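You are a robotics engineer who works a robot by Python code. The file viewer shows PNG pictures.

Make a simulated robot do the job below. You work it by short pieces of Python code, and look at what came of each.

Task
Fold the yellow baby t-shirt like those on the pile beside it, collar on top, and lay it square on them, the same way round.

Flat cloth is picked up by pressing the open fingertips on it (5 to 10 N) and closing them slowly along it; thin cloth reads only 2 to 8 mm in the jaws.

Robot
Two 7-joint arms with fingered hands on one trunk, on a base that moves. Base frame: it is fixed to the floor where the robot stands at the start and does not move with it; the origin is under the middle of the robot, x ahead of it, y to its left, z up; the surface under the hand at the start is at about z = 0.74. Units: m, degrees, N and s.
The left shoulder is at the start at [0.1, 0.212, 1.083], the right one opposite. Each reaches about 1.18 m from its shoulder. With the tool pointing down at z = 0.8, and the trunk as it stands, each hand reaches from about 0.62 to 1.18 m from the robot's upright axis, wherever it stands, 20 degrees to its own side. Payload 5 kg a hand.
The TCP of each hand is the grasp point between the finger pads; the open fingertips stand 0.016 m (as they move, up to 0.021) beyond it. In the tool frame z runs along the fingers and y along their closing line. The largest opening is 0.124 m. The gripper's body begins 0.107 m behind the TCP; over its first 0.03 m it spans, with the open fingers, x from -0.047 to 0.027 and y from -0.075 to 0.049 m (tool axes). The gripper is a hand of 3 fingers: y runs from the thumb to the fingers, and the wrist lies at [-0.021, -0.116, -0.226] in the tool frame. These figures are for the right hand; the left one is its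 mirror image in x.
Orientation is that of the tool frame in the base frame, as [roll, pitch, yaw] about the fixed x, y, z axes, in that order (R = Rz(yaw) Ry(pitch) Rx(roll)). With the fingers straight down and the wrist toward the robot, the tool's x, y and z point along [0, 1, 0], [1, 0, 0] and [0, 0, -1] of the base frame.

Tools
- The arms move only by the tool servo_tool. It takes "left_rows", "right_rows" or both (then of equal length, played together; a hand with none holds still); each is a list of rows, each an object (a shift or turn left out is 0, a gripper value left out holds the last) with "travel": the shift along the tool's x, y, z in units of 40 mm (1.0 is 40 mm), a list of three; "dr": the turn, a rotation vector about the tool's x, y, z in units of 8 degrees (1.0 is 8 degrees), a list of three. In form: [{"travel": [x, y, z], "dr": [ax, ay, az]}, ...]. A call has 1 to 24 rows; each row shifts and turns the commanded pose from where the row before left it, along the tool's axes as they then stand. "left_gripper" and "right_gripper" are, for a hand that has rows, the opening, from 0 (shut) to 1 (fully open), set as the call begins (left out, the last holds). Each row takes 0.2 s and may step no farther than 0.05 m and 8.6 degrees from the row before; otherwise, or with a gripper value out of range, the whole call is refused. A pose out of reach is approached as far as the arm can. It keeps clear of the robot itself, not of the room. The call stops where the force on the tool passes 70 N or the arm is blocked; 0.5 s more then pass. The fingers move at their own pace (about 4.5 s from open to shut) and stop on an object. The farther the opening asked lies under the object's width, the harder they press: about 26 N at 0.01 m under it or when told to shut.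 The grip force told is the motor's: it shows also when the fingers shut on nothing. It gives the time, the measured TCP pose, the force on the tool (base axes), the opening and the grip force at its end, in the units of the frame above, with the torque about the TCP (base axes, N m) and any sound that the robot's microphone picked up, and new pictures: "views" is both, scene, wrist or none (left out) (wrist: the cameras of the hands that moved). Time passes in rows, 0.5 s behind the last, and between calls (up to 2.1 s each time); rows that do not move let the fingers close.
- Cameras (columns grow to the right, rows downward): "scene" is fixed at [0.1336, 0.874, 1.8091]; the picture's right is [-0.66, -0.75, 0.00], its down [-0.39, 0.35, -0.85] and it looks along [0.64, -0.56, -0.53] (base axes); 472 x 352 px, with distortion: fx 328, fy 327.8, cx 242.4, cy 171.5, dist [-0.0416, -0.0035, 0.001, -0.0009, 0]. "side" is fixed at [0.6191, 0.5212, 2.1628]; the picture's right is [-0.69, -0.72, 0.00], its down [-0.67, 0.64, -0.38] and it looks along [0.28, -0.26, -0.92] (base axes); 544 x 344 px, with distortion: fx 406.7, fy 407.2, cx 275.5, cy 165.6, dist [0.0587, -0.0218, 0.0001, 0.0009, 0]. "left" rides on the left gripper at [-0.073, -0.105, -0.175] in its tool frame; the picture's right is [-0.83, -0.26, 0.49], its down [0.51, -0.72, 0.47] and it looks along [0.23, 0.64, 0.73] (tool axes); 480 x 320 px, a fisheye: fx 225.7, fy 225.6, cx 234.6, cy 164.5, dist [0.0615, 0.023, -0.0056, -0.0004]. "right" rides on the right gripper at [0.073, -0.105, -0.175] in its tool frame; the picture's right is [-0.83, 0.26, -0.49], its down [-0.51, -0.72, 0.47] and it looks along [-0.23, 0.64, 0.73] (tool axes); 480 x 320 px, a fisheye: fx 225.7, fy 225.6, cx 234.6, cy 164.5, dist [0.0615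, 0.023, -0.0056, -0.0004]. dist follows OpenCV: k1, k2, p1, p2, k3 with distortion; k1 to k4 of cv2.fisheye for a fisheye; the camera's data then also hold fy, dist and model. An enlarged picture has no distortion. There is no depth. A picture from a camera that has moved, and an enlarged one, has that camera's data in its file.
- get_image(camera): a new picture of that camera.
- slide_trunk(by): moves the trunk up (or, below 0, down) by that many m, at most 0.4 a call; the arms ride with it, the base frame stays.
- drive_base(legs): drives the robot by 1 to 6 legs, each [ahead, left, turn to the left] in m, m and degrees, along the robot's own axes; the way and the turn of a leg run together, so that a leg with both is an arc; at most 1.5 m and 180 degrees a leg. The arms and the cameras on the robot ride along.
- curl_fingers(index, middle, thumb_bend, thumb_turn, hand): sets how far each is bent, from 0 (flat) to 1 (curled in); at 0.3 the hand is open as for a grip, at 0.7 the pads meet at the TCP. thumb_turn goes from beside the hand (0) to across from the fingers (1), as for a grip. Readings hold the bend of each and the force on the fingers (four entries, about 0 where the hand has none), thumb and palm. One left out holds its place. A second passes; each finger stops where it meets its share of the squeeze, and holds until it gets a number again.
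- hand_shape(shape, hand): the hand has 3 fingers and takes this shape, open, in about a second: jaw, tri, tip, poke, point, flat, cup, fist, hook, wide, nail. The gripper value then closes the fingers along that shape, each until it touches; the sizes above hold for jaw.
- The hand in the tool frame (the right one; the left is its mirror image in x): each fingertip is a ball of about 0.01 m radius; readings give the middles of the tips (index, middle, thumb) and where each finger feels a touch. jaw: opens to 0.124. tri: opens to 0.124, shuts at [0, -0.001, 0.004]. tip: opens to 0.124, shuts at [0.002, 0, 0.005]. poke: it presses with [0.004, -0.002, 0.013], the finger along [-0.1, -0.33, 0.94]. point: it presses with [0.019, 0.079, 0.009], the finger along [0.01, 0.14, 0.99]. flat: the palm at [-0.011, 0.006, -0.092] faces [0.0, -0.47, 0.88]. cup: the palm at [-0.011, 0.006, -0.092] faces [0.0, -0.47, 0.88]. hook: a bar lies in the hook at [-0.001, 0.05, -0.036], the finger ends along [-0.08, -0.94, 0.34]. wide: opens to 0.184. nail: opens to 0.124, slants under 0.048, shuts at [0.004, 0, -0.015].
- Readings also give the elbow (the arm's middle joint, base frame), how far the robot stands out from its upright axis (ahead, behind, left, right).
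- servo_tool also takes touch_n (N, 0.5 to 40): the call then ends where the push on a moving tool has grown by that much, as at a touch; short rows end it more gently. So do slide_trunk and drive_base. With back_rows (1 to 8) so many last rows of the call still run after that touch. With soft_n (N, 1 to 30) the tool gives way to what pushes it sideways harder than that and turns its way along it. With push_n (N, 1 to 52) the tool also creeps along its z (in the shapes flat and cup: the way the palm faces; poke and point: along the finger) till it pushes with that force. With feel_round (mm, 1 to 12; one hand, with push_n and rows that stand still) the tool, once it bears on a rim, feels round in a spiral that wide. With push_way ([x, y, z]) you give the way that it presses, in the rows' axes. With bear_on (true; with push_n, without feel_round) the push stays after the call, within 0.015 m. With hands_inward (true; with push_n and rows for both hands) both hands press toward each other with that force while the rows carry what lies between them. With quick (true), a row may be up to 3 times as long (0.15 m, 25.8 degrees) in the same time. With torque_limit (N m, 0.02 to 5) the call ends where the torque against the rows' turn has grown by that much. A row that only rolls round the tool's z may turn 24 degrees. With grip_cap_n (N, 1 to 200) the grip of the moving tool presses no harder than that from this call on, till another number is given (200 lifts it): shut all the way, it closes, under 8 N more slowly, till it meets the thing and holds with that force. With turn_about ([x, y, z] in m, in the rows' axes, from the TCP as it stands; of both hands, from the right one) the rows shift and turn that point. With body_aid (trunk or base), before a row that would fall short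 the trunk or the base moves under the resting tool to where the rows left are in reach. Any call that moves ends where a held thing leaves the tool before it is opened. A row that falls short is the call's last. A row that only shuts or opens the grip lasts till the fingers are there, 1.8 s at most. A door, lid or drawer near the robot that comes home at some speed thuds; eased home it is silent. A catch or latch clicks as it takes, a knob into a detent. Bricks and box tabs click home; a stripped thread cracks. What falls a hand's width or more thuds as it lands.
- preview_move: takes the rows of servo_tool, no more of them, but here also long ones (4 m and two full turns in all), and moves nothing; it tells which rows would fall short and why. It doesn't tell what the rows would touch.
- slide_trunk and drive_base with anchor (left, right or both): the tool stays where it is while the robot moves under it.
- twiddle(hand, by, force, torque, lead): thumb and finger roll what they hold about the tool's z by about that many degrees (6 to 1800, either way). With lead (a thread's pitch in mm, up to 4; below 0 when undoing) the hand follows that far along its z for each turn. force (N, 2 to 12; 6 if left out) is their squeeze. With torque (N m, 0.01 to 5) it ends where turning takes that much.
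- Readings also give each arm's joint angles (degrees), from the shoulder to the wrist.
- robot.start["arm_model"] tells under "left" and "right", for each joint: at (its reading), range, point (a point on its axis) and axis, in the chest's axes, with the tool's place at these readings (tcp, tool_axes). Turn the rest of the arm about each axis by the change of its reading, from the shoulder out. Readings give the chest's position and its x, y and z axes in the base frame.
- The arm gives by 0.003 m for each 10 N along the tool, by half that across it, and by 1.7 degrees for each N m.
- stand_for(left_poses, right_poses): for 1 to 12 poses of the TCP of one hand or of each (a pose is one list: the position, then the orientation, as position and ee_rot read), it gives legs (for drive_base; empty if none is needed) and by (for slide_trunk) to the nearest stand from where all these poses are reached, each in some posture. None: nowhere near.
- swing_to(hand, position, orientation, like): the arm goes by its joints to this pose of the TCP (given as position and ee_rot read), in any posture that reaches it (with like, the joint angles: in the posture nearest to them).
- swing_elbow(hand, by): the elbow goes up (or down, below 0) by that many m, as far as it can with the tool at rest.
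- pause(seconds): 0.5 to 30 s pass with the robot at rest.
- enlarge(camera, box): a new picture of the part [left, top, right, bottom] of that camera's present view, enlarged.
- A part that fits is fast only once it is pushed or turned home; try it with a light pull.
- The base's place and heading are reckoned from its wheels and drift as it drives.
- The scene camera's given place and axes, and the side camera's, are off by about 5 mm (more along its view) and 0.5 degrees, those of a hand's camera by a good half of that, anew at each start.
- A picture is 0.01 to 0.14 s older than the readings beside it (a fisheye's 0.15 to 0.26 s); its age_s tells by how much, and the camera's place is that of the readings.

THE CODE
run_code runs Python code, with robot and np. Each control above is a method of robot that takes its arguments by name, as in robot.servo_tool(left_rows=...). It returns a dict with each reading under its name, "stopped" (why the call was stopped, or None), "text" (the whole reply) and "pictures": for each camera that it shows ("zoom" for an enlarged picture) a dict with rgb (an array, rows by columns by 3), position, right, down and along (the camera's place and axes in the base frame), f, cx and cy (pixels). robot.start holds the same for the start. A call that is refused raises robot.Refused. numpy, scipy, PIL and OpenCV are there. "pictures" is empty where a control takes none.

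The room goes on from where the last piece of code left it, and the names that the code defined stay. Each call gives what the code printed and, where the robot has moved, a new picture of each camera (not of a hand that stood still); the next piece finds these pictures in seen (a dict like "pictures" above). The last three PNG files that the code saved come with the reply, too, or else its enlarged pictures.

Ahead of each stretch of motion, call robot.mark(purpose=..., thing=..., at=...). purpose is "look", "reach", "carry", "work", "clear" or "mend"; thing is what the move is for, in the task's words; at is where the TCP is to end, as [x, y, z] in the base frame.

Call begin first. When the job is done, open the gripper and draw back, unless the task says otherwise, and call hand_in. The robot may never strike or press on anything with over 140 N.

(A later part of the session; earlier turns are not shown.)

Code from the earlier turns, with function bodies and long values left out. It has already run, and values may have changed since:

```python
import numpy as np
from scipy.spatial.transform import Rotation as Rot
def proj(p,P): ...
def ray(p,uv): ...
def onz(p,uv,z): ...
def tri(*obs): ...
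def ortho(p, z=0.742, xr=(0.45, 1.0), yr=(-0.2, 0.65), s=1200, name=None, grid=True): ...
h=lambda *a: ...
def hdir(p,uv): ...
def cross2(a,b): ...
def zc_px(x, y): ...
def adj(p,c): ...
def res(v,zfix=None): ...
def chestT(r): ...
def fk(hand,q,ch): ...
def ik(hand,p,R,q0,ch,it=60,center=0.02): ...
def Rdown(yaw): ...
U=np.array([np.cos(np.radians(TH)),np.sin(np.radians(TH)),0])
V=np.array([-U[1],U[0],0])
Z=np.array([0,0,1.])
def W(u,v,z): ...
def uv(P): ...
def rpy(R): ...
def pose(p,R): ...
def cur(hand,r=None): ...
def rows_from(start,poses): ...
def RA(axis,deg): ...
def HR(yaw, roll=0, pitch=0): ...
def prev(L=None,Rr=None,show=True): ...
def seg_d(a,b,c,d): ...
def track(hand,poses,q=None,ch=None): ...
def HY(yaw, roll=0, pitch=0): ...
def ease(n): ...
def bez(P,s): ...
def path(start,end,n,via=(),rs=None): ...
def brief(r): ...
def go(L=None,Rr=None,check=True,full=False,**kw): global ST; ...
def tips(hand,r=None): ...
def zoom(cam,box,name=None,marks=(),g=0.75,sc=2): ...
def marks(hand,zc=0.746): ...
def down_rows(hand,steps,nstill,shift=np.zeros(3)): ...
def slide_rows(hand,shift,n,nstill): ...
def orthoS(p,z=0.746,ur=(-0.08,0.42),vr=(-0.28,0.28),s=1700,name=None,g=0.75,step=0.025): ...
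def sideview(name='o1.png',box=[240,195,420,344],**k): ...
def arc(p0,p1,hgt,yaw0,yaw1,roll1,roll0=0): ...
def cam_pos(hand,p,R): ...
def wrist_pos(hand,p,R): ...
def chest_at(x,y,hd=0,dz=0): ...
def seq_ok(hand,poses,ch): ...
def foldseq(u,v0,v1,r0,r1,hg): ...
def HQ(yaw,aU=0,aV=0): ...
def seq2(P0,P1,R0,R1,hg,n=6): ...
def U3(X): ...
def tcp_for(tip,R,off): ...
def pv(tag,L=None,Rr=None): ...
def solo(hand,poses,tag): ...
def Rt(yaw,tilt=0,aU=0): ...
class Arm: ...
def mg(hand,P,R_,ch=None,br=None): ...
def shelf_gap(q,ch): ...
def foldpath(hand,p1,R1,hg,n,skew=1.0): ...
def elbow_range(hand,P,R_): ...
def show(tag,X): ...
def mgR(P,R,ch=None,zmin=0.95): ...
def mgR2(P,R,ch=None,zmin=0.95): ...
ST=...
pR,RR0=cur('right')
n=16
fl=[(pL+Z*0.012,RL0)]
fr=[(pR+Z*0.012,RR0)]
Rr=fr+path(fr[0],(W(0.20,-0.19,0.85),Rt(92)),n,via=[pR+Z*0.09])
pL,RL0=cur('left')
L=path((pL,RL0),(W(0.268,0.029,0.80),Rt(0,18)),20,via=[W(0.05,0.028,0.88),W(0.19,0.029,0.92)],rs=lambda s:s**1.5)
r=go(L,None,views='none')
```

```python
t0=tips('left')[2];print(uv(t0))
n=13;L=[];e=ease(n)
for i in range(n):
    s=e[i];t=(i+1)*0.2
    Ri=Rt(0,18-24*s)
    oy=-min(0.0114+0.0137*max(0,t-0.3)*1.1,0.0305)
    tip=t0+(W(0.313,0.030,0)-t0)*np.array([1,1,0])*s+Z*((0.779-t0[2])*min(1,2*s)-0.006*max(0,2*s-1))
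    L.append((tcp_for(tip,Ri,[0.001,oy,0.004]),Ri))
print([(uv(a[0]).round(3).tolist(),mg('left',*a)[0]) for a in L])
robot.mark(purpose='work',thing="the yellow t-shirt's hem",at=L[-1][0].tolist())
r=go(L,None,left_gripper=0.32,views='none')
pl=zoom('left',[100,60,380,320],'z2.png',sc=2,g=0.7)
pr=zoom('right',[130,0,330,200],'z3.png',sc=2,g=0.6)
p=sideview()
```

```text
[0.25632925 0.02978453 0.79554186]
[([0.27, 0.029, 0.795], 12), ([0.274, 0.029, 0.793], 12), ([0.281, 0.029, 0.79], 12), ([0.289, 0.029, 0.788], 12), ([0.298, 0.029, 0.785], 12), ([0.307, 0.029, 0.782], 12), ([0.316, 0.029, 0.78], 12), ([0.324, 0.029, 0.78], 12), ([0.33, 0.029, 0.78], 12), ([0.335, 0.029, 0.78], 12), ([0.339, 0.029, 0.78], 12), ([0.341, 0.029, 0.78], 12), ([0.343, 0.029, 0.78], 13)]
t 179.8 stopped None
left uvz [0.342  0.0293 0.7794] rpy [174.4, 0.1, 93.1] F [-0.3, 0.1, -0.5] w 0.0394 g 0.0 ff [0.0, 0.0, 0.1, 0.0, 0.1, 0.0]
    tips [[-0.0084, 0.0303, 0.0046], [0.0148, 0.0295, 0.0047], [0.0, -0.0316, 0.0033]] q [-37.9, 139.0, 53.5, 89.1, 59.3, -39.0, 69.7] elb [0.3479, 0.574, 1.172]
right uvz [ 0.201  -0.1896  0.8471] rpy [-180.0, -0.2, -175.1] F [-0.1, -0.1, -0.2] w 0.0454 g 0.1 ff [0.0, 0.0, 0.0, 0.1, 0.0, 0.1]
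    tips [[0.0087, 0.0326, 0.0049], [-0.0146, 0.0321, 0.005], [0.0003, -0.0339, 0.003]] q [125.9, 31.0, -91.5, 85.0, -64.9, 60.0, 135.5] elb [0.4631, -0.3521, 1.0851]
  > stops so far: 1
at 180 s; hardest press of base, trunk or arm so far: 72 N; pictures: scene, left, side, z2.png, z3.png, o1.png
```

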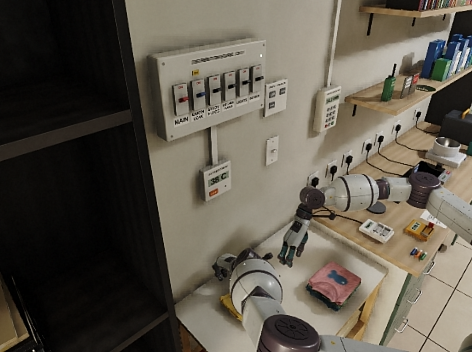

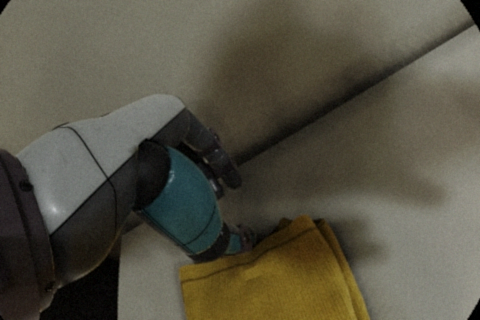

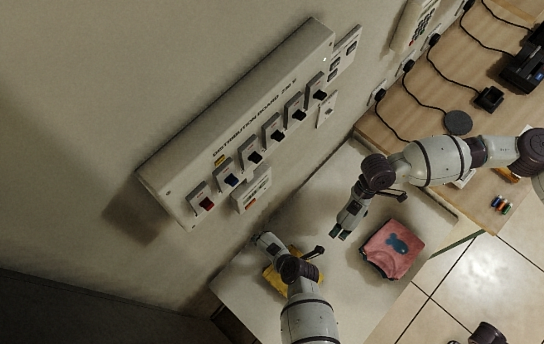

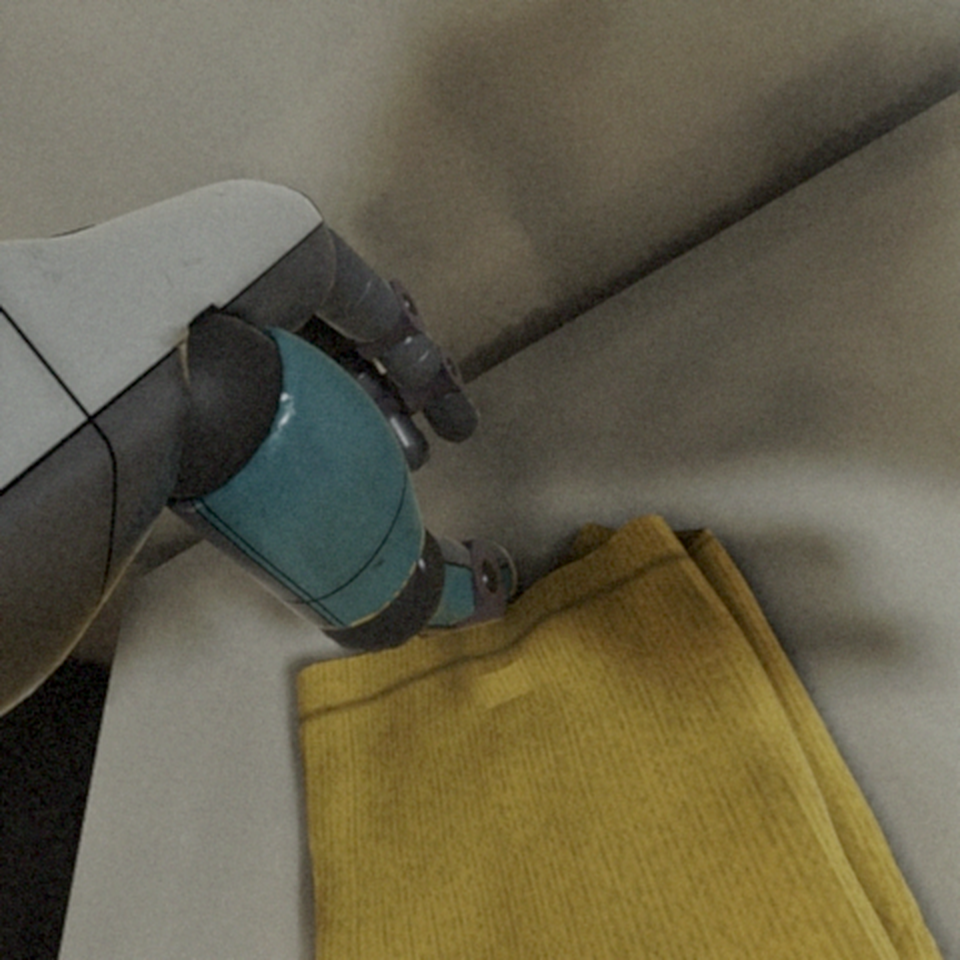

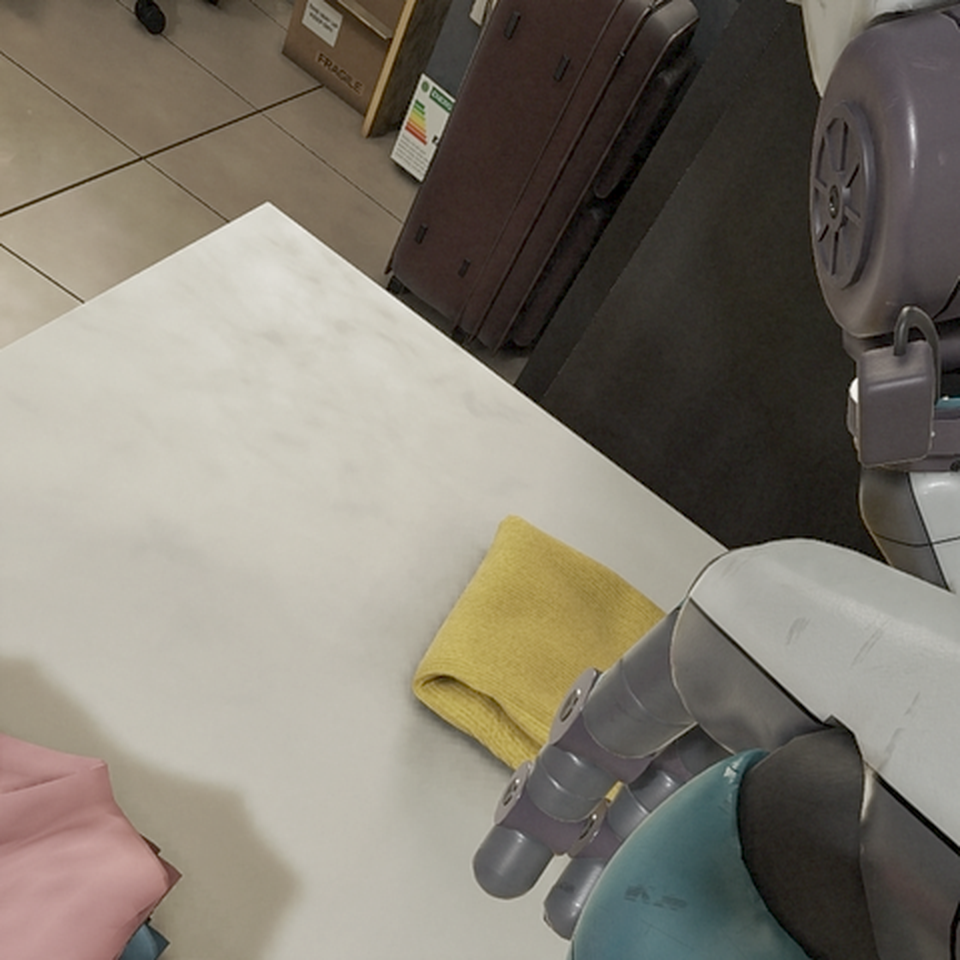

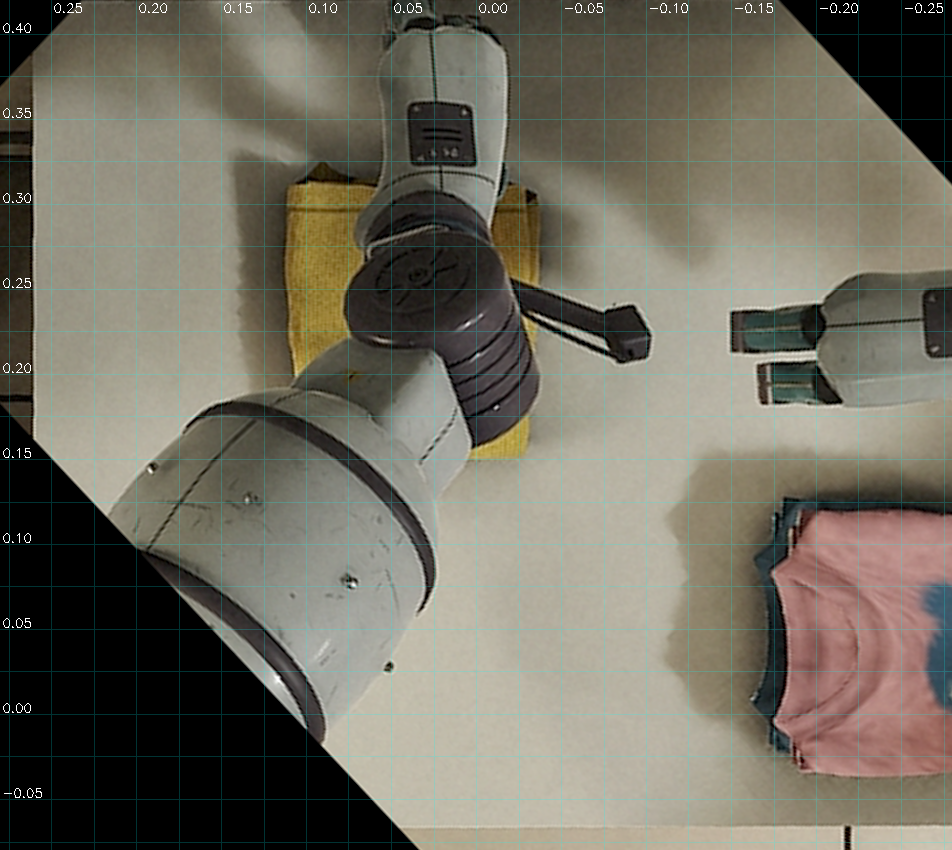

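```python
pL,RL0=cur('left');ch=chestT(ST)
for P,yaw in[((-0.04,0.22,0.90),-60),((-0.04,0.22,0.90),-45),((-0.02,0.24,0.90),-70)]:
    m,q,E=mg('left',W(*P),Rt(yaw));print(m,q,E,shelf_gap(q,ch),wrist_pos('left',W(*P),Rt(yaw)).round(2))
fl=[(pL+Z*0.012,RL0)]
L=fl+path(fl[0],(W(-0.04,0.22,0.90),Rt(-60)),18,via=[pL+Z*0.13,W(0.05,0.08,0.91)],rs=lambda s:s**1.5)
print([(mg('left',*a)[0],round(float(shelf_gap(mg('left',*a)[1],ch)),2)) for a in L])
robot.mark(purpose='clear',thing="the yellow t-shirt",at=L[-1][0].tolist())
if min(shelf_gap(mg('left',*a)[1],ch) for a in L)>0.14:
    r=go(L,None,views='none')
    p=sideview()
    p3=zoom('scene',[205,250,365,352],'z3.png',sc=2,g=0.7)
    pr=zoom('right',[180,70,300,190],'z2.png',sc=2,g=0.6)
```

```text
26 [142.0, 94.0, -100.0, 118.0, 115.0, -66.0, -41.0] [-0.03, 0.74, 1.08] 0.22641482953671785 [0.39 0.62 1.13]
21 [136.0, 97.0, -94.0, 123.0, 106.0, -61.0, -23.0] [-0.06, 0.74, 1.08] 0.25922396374046325 [0.36 0.6  1.13]
33 [52.0, 93.0, -13.0, 111.0, 123.0, -69.0, -56.0] [-0.0, 0.74, 1.11] 0.18756399604248392 [0.43 0.65 1.13]
[(13, 0.19), (13, 0.2), (14, 0.19), (14, 0.19), (15, 0.2), (17, 0.2), (20, 0.2), (23, 0.2), (27, 0.21), (32, 0.22), (29, 0.23), (26, 0.23), (24, 0.23), (23, 0.23), (23, 0.23), (24, 0.23), (24, 0.23), (25, 0.23), (26, 0.23)]
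t 184.1 stopped None
left uvz [-0.0398  0.2211  0.8998] rpy [179.7, -0.1, 32.9] F [-0.1, 0.1, -0.5] w 0.0394 g 0.1 ff [0.1, 0.0, 0.0, 0.0, 0.0, 0.1]
    tips [[-0.0084, 0.0303, 0.0046], [0.0148, 0.0295, 0.0047], [0.0, -0.0316, 0.0033]] q [-8.3, 84.2, 51.8, 117.9, 112.8, -68.8, -39.8] elb [-0.0318, 0.7379, 1.0599]
right uvz [ 0.2007 -0.1895  0.8473] rpy [179.9, -0.2, -175.1] F [-0.1, 0.1, -0.2] w 0.0454 g 0.2 ff [0.0, 0.1, 0.0, 0.1, 0.0, 0.0]
    tips [[0.0087, 0.0326, 0.0049], [-0.0146, 0.0321, 0.005], [0.0003, -0.0339, 0.003]] q [125.6, 31.0, -91.6, 84.9, -64.9, 59.9, 135.4] elb [0.4629, -0.3523, 1.087]
  > stops so far: 1
at 184 s; hardest press of base, trunk or arm so far: 72 N; pictures: scene, left, side, o1.png, z3.png, z2.png
```

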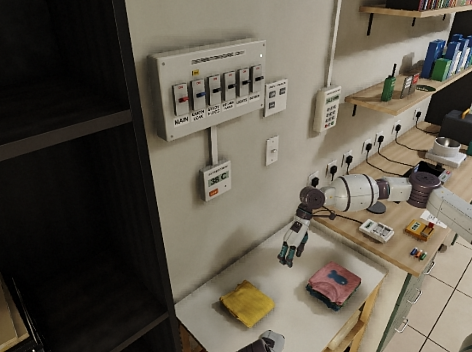

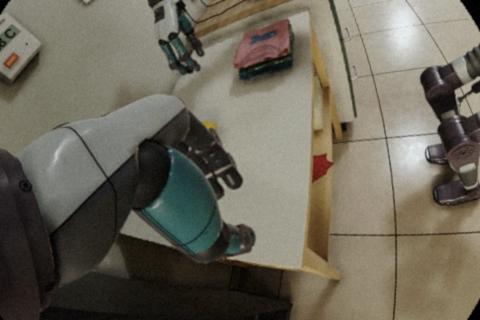

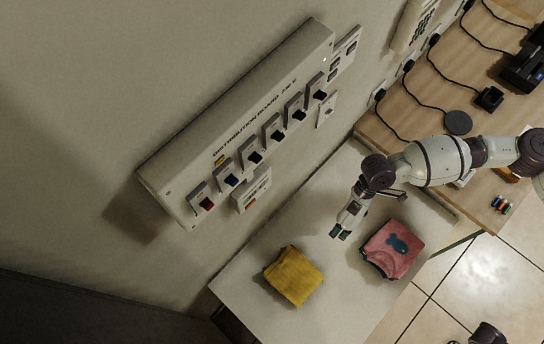

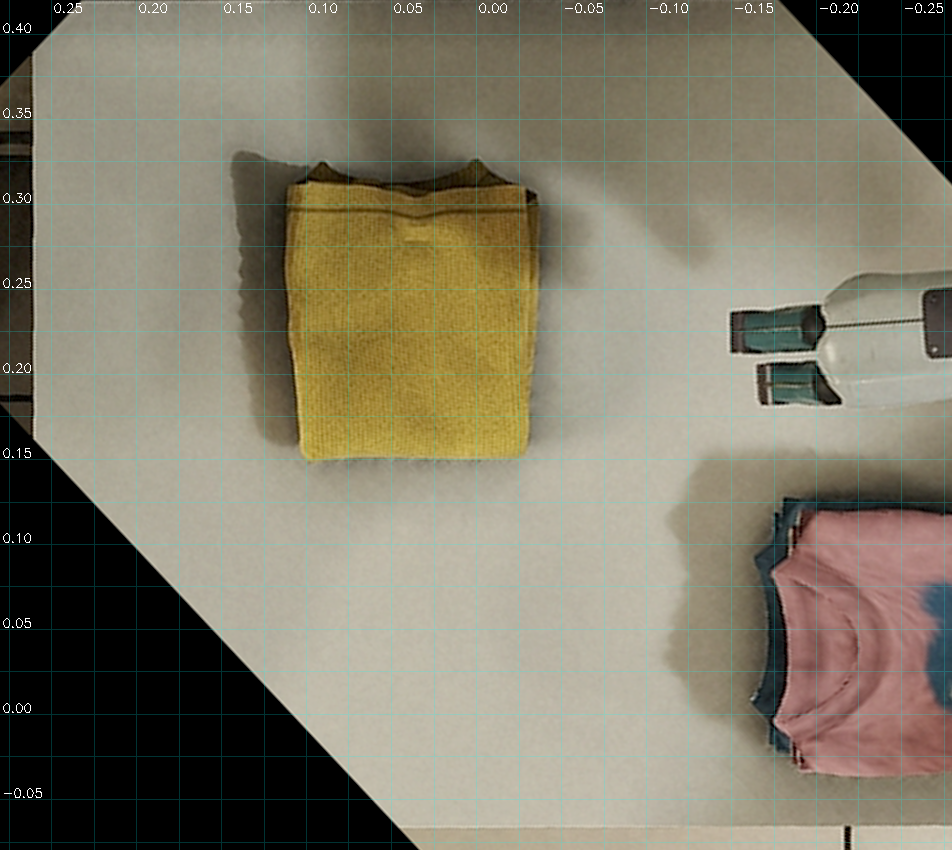

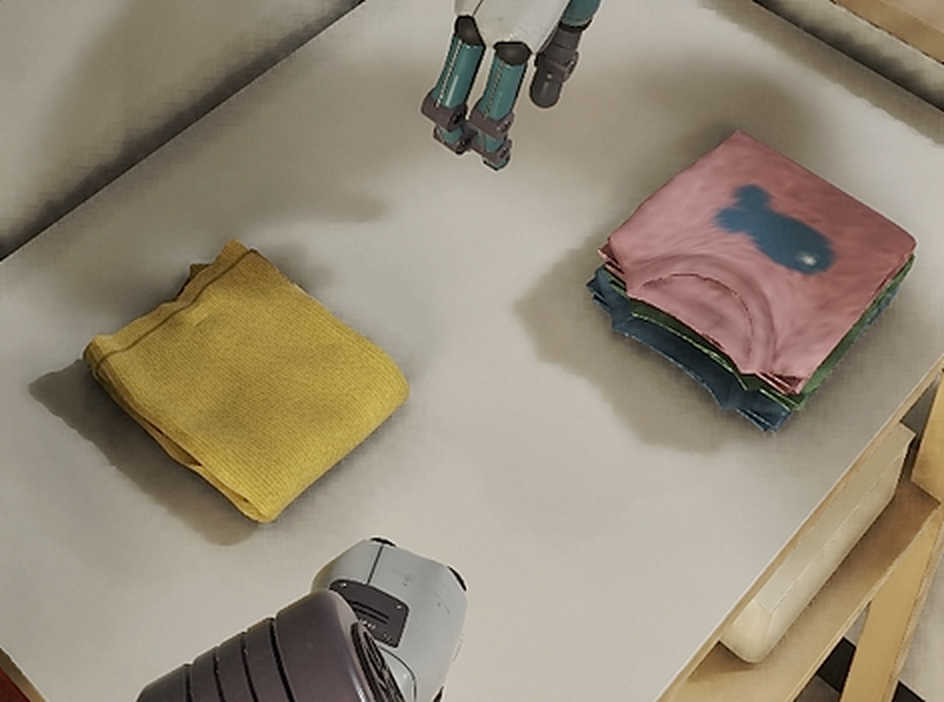

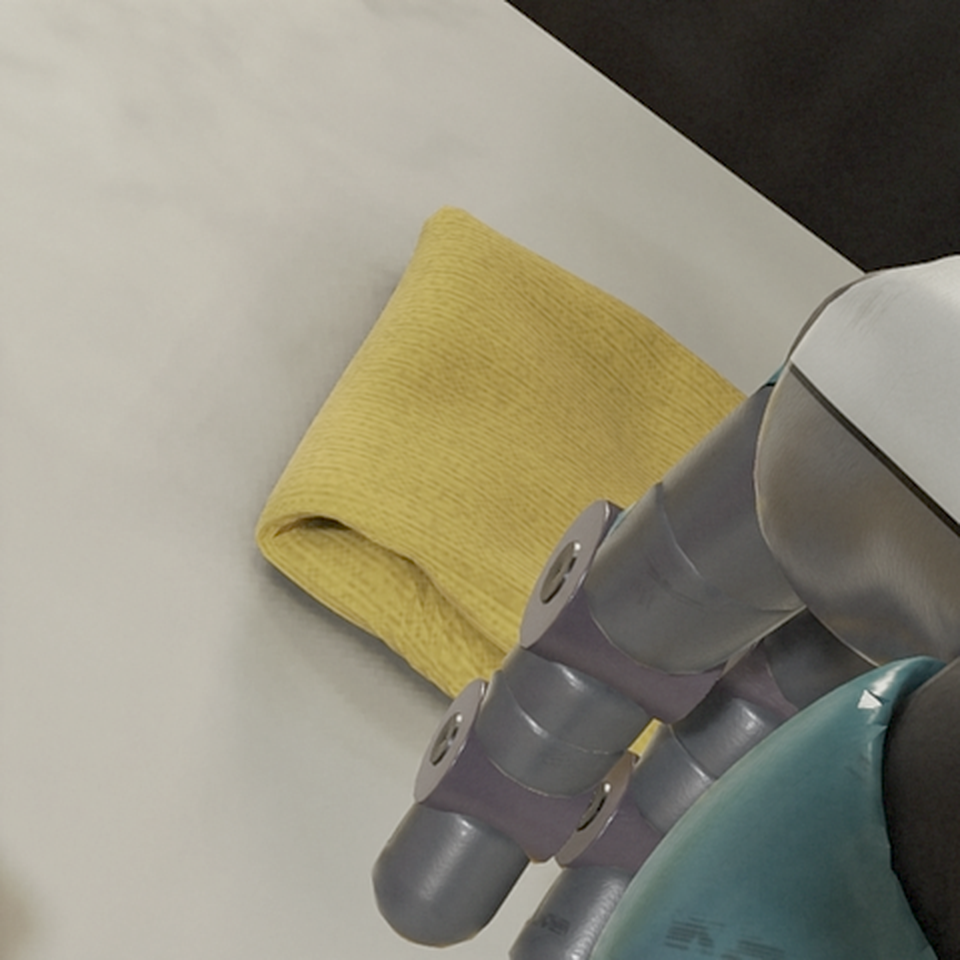

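```python
ch=chestT(ST);q0=np.array(ST['right_joint angles'])
P1=W(0.158,0.038,0.825);R1=Rt(0,-7)
m,q1,E=mgR(P1,R1);print(m,q1,E);print(mgR(W(0.16,0.038,0.762),R1))
for s in np.linspace(0,1,11):
    q=q0+(np.array(q1)-q0)*s;p,R,pts,ax=fk('right',q,ch)
    low=min((p+R@np.array(o))[2] for o in[[0,.04,.016],[0,-.04,.016],[0,.065,-.04],[0,-.06,-.04],[0,.06,-.1]])
    print(round(s,1),'tcp',uv(p).round(3),'low',low.round(3),'cam',uv(cam_pos('right',p,R)).round(2),'z',R[:,2].round(2),'elb',pts[3].round(2),'wr',uv(pts[5]).round(2))
```

```text
27 [125.0, 4.0, -95.0, 95.0, -136.0, 87.0, -86.0] [0.5, -0.13, 1.07]
(26, [123.0, 3.0, -101.0, 93.0, -138.0, 83.0, -81.0], [0.5, -0.12, 1.06])
0.0 tcp [ 0.201 -0.19   0.847] low 0.831 cam [ 0.13 -0.3   1.02] z [-0.  0. -1.] elb [ 0.46 -0.35  1.09] wr [ 0.23 -0.3   1.07]
0.1 tcp [ 0.215 -0.181  0.83 ] low 0.808 cam [ 0.14 -0.3   1.  ] z [ 0.29 -0.02 -0.96] elb [ 0.47 -0.33  1.09] wr [ 0.21 -0.27  1.07]
0.2 tcp [ 0.23  -0.163  0.822] low 0.793 cam [ 0.17 -0.29  0.98] z [ 0.53  0.07 -0.85] elb [ 0.48 -0.31  1.09] wr [ 0.2  -0.23  1.07]
0.3 tcp [ 0.242 -0.136  0.822] low 0.786 cam [ 0.2  -0.27  0.99] z [ 0.65  0.24 -0.72] elb [ 0.48 -0.29  1.08] wr [ 0.18 -0.19  1.06]
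0.4 tcp [ 0.246 -0.102  0.825] low 0.785 cam [ 0.23 -0.22  1.  ] z [ 0.63  0.45 -0.63] elb [ 0.49 -0.27  1.08] wr [ 0.16 -0.16  1.06]
0.5 tcp [ 0.24  -0.065  0.829] low 0.787 cam [ 0.24 -0.16  1.02] z [ 0.51  0.61 -0.6 ] elb [ 0.49 -0.24  1.08] wr [ 0.14 -0.13  1.06]
0.6 tcp [ 0.226 -0.031  0.83 ] low 0.792 cam [ 0.23 -0.09  1.04] z [ 0.34  0.68 -0.65] elb [ 0.5  -0.22  1.08] wr [ 0.12 -0.09  1.05]
0.7 tcp [ 0.207 -0.002  0.829] low 0.796 cam [ 0.19 -0.02  1.04] z [ 0.16  0.64 -0.75] elb [ 0.5  -0.2   1.08] wr [ 0.09 -0.06  1.05]
0.8 tcp [0.187 0.019 0.827] low 0.802 cam [0.14 0.04 1.04] z [ 0.05  0.49 -0.87] elb [ 0.5  -0.18  1.08] wr [ 0.07 -0.04  1.05]
0.9 tcp [0.17  0.032 0.827] low 0.81 cam [0.09 0.09 1.02] z [ 0.04  0.27 -0.96] elb [ 0.5  -0.15  1.08] wr [ 0.04 -0.01  1.04]
1.0 tcp [0.158 0.04  0.832] low 0.81 cam [0.03 0.11 0.99] z [ 0.13  0.01 -0.99] elb [ 0.5  -0.13  1.08] wr [0.01 0.02 1.04]
at 184 s; hardest press of base, trunk or arm so far: 72 N; pictures: none, as the robot has not moved
```

```python
P1=W(0.156,0.038,0.855);R1=Rt(0,-7)
m,q1,E=mgR(P1,R1);print(m,q1,E)
robot.mark(purpose='reach',thing="the folded yellow t-shirt",at=W(0.158,0.038,0.763).tolist())
try:
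    r=robot.swing_to(hand='right',position=P1.tolist(),orientation=Rot.from_matrix(R1).as_euler('xyz',degrees=True).tolist(),like=q1);ST=r;brief(r)
except robot.Refused as e:print('refused',e)
orthoS(robot.get_image(camera='right')['pictures']['right'],z=0.757,name='o2.png',g=0.65)
pr=zoom('right',[100,100,320,320],'z2.png',sc=2,g=0.6)
p=sideview()
print([uv(t).round(3) for t in tips('right')])
```

```text
27 [128.0, 4.0, -96.0, 95.0, -132.0, 87.0, -85.0] [0.5, -0.13, 1.11]
t 189.8 stopped None
left uvz [-0.0395  0.2205  0.9   ] rpy [179.9, 0.0, 32.9] F [0.0, 0.2, -0.3] w 0.0394 g 0.0 ff [0.0, 0.0, 0.0, 0.0, 0.0, 0.0]
    tips [[-0.0084, 0.0303, 0.0046], [0.0148, 0.0295, 0.0047], [0.0, -0.0316, 0.0033]] q [-8.3, 84.3, 51.9, 117.9, 112.7, -68.9, -39.6] elb [-0.0311, 0.7376, 1.0601]
right uvz [0.1559 0.0378 0.8548] rpy [173.1, 0.1, 92.9] F [-0.2, 0.4, 0.0] w 0.0454 g 0.1 ff [0.0, 0.0, 0.0, 0.0, 0.1, 0.1]
    tips [[0.0087, 0.0326, 0.0049], [-0.0146, 0.0321, 0.005], [0.0003, -0.0339, 0.003]] q [129.1, 3.7, -96.3, 95.1, -131.4, 86.7, -84.4] elb [0.5, -0.129, 1.112]
[array([0.189, 0.046, 0.854]), array([0.188, 0.023, 0.854]), array([0.123, 0.038, 0.848])]
at 190 s; hardest press of base, trunk or arm so far: 72 N; pictures: scene, right, side, o2.png, z2.png, o1.png
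```

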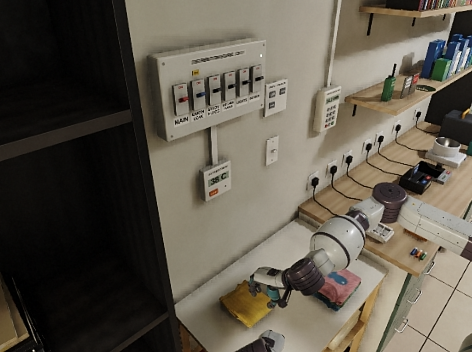

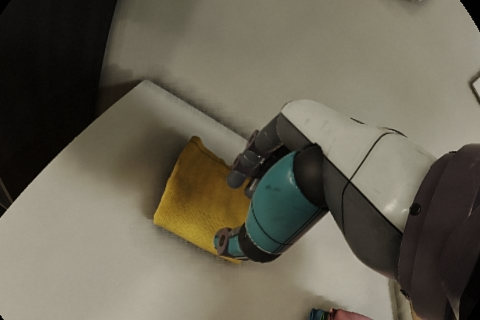

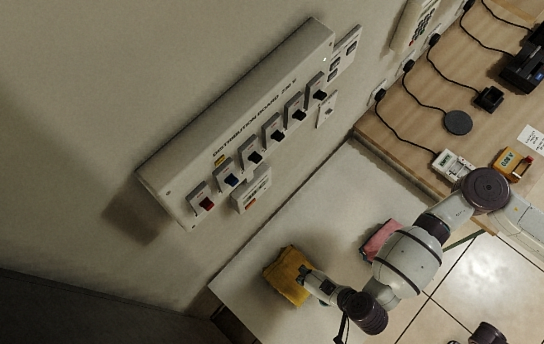

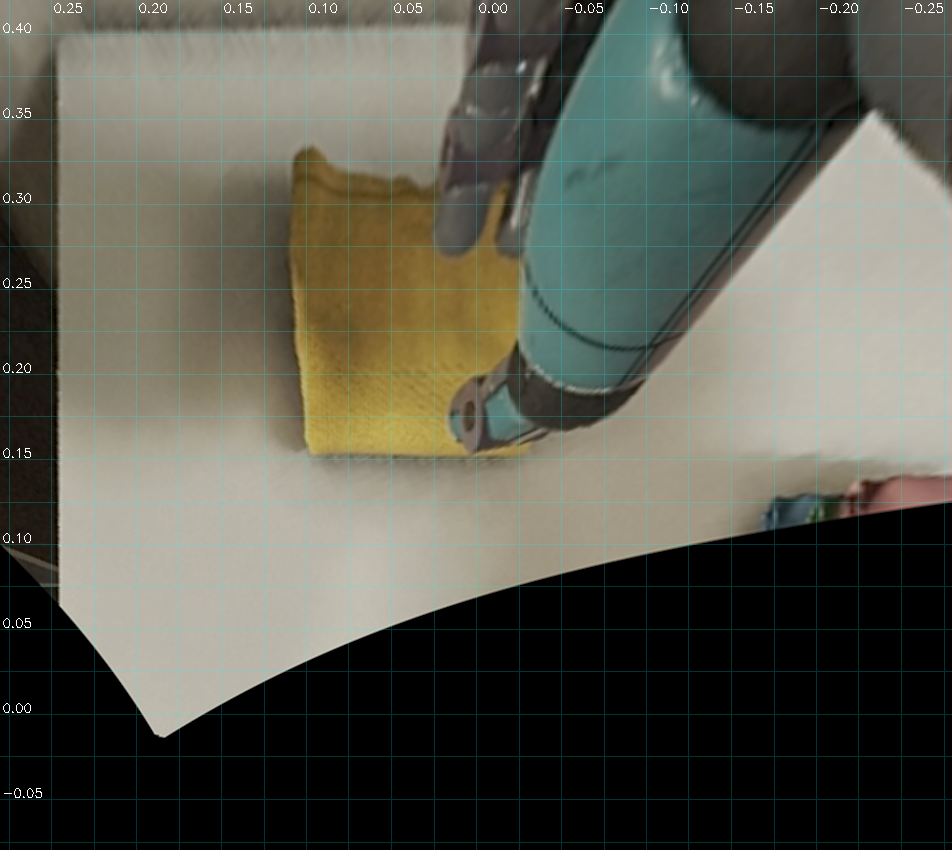

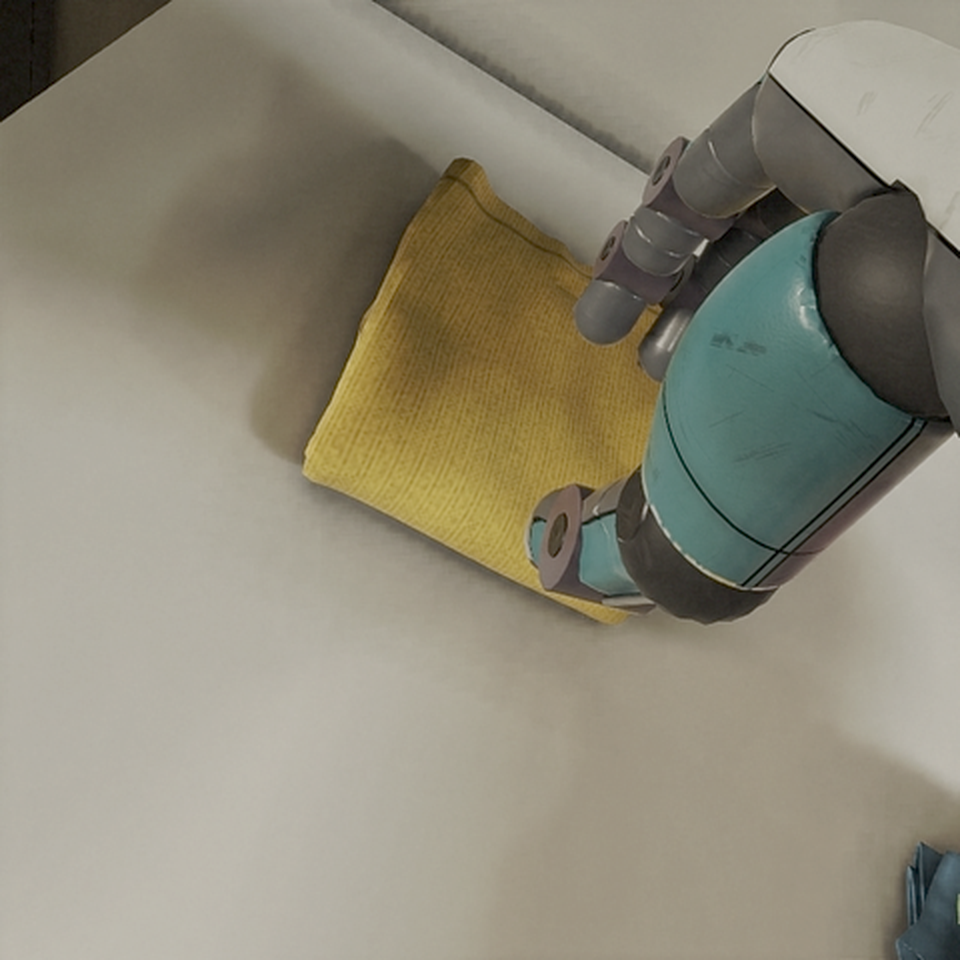

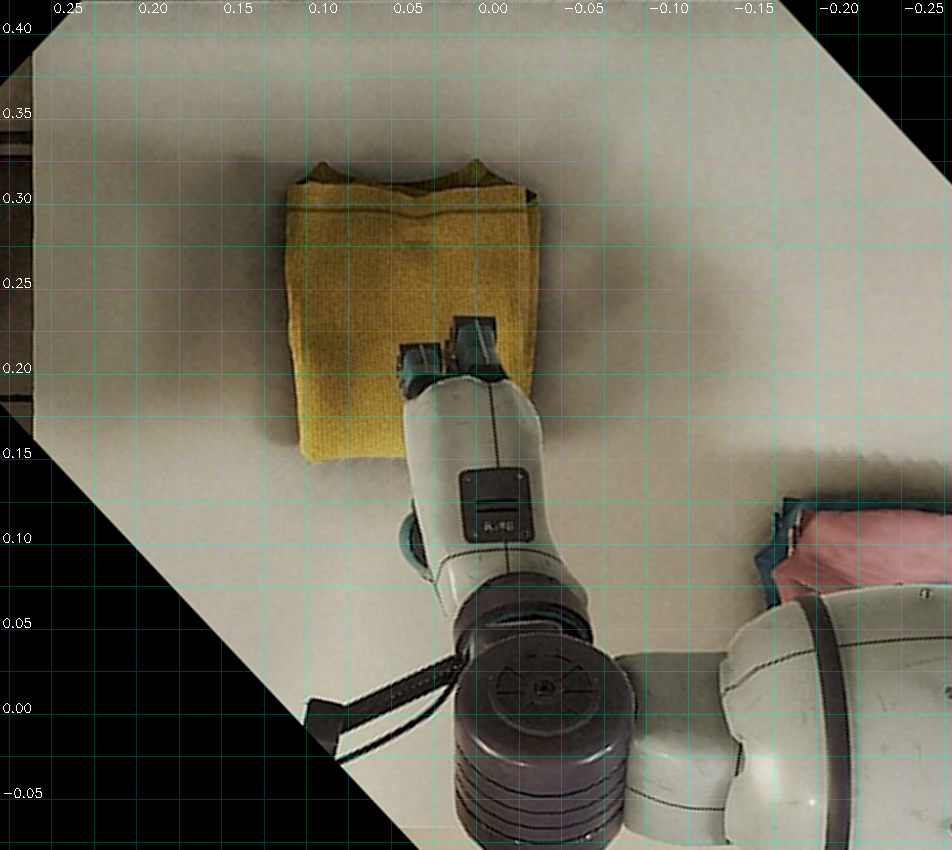

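```python
pR,RR0=cur('right')
r=go(None,path((pR,RR0),(W(0.155,0.036,0.79),Rt(0,-7)),6),views='none')
r=go(None,down_rows('right',[.005,.007,.005],8,shift=-U*0.002),push_n=6,views='none')
pr=zoom('right',[130,130,310,310],'z1.png',sc=2,g=0.6)
p3=zoom('scene',[205,265,305,345],'z3.png',sc=2,g=0.7)
print([uv(t).round(3) for t in tips('right')])
```

```text
t 191.4 stopped None
left uvz [-0.0395  0.2206  0.8999] rpy [179.9, 0.0, 32.9] F [-0.3, 0.0, -0.2] w 0.0394 g 0.0 ff [0.1, 0.1, 0.1, 0.1, 0.0, 0.0]
    tips [[-0.0084, 0.0303, 0.0046], [0.0148, 0.0295, 0.0047], [0.0, -0.0316, 0.0033]] q [-5.8, 84.1, 50.7, 118.0, 112.7, -69.8, -39.1] elb [-0.03, 0.7379, 1.0521]
right uvz [0.155  0.0363 0.7902] rpy [173.1, 0.0, 92.8] F [-0.4, 0.3, 0.1] w 0.0454 g 0.1 ff [0.0, 0.0, 0.0, 0.0, 0.0, 0.0]
    tips [[0.0087, 0.0326, 0.0049], [-0.0146, 0.0321, 0.005], [0.0003, -0.0339, 0.003]] q [125.9, 3.4, -99.6, 94.7, -135.4, 84.6, -81.9] elb [0.5011, -0.127, 1.074]
  > stops so far: 1
t 193.7 stopped None
left uvz [-0.0399  0.2204  0.9001] rpy [179.9, -0.1, 32.9] F [-0.3, 0.1, -0.2] w 0.0394 g 0.0 ff [0.0, 0.0, 0.0, 0.0, 0.1, 0.0]
    tips [[-0.0084, 0.0303, 0.0046], [0.0148, 0.0295, 0.0047], [0.0, -0.0316, 0.0033]] q [-5.9, 84.1, 50.6, 118.0, 112.7, -69.8, -39.1] elb [-0.03, 0.7379, 1.0521]
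right uvz [0.1562 0.0365 0.7633] rpy [172.9, 0.0, 93.2] F [-0.4, -0.1, 5.2] w 0.0464 g 0.1 ff [0.0, 0.0, 0.0, 0.0, 1.4, 0.0]
    tips [[0.0089, 0.0323, 0.0035], [-0.0146, 0.0321, 0.005], [-0.0007, -0.033, 0.0026]] q [124.2, 3.2, -101.2, 94.0, -137.4, 83.0, -81.2] elb [0.5011, -0.126, 1.06]
  > right_touch: [-, -, [0.0052, -0.0391, 0.0156]]
  > stops so far: 1
[array([0.189, 0.045, 0.764]), array([0.189, 0.022, 0.762]), array([0.124, 0.036, 0.757])]
at 194 s; hardest press of base, trunk or arm so far: 72 N; pictures: scene, right, side, z1.png, z3.png
```

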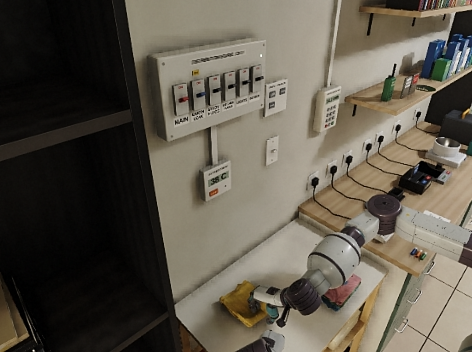

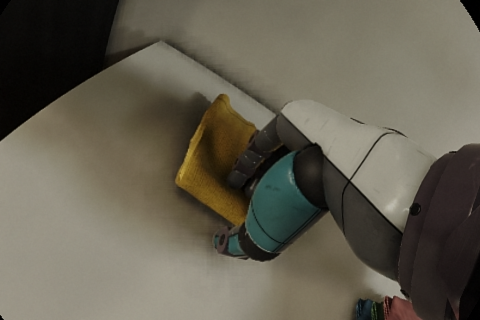

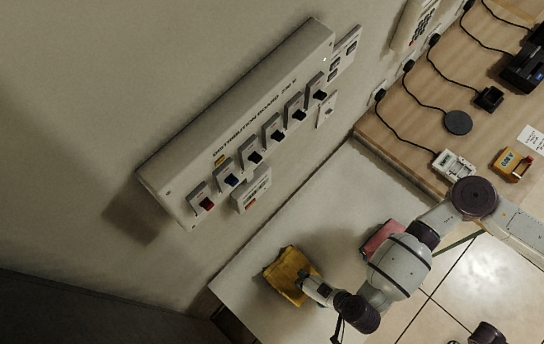

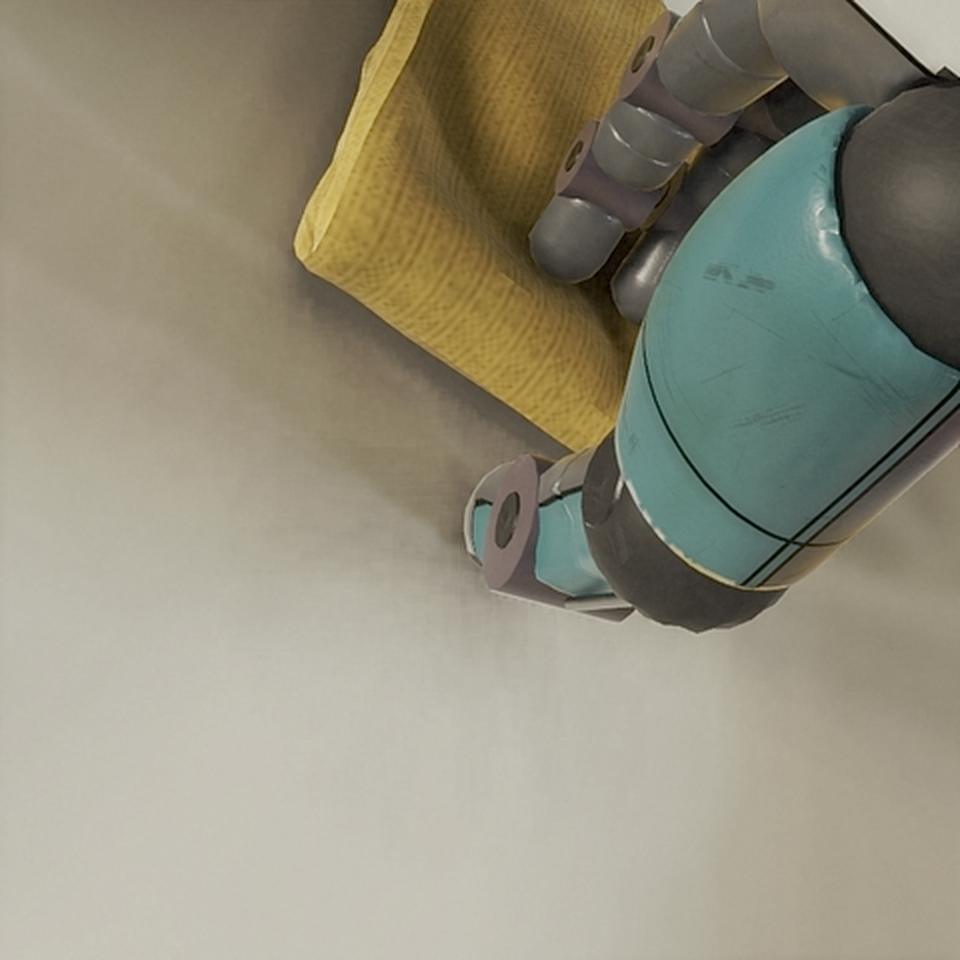

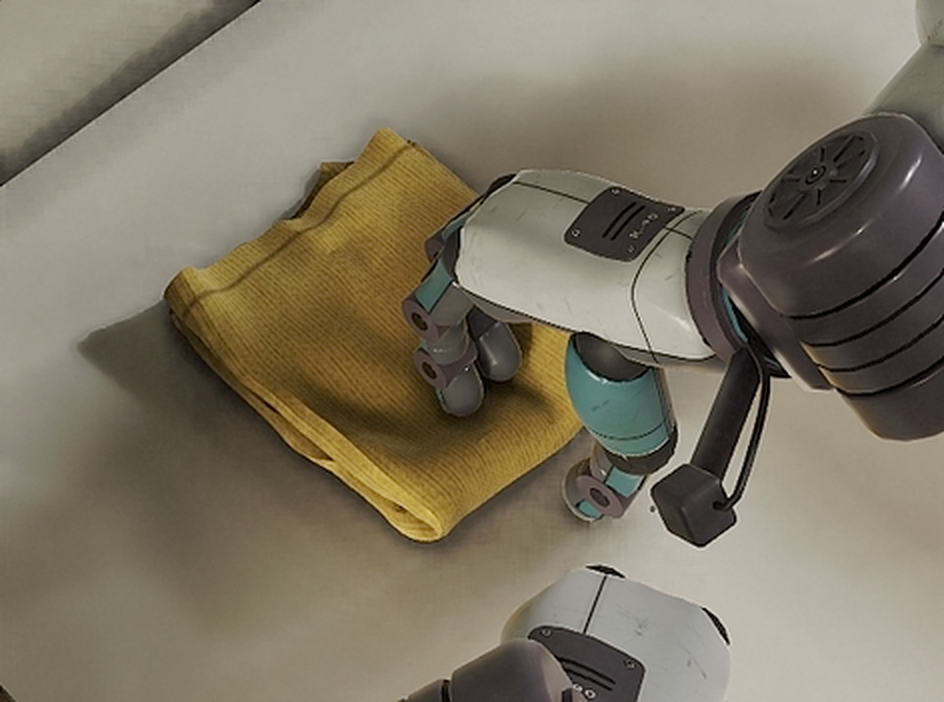

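```python
robot.mark(purpose='work',thing="the folded yellow t-shirt",at=W(0.174,0.036,0.762).tolist())
r=go(None,slide_rows('right',U*0.018,8,4),right_gripper=0.0,push_n=6,views='none')
pr=zoom('right',[130,130,310,310],'z1.png',sc=2,g=0.6)
p3=zoom('scene',[205,265,305,345],'z3.png',sc=2,g=0.7)
p=sideview()
print([uv(t).round(3) for t in tips('right')])
```

```text
t 196.6 stopped None
left uvz [-0.0402  0.2205  0.9001] rpy [179.9, -0.1, 32.9] F [-0.3, 0.1, -0.1] w 0.0394 g 0.0 ff [0.1, 0.0, 0.0, 0.1, 0.0, 0.0]
    tips [[-0.0084, 0.0303, 0.0046], [0.0148, 0.0295, 0.0047], [0.0, -0.0316, 0.0033]] q [-5.9, 84.1, 50.7, 118.0, 112.7, -69.8, -39.1] elb [-0.03, 0.7379, 1.0521]
right uvz [0.1739 0.037  0.7656] rpy [172.8, 0.0, 93.3] F [-0.5, 1.2, 5.0] w 0.0 g 26.3 ff [0.0, 0.0, 0.0, 0.0, 0.1, 0.1]
    tips [[0.0054, 0.0081, 0.0058], [-0.0153, 0.005, 0.0042], [-0.0022, -0.011, 0.0043]] q [124.4, 3.1, -101.0, 91.6, -137.0, 81.4, -82.9] elb [0.501, -0.124, 1.061]
  > stops so far: 1
[array([0.183, 0.042, 0.761]), array([0.179, 0.022, 0.762]), array([0.164, 0.035, 0.76 ])]
at 197 s; hardest press of base, trunk or arm so far: 72 N; pictures: scene, right, side, z1.png, z3.png, o1.png
```

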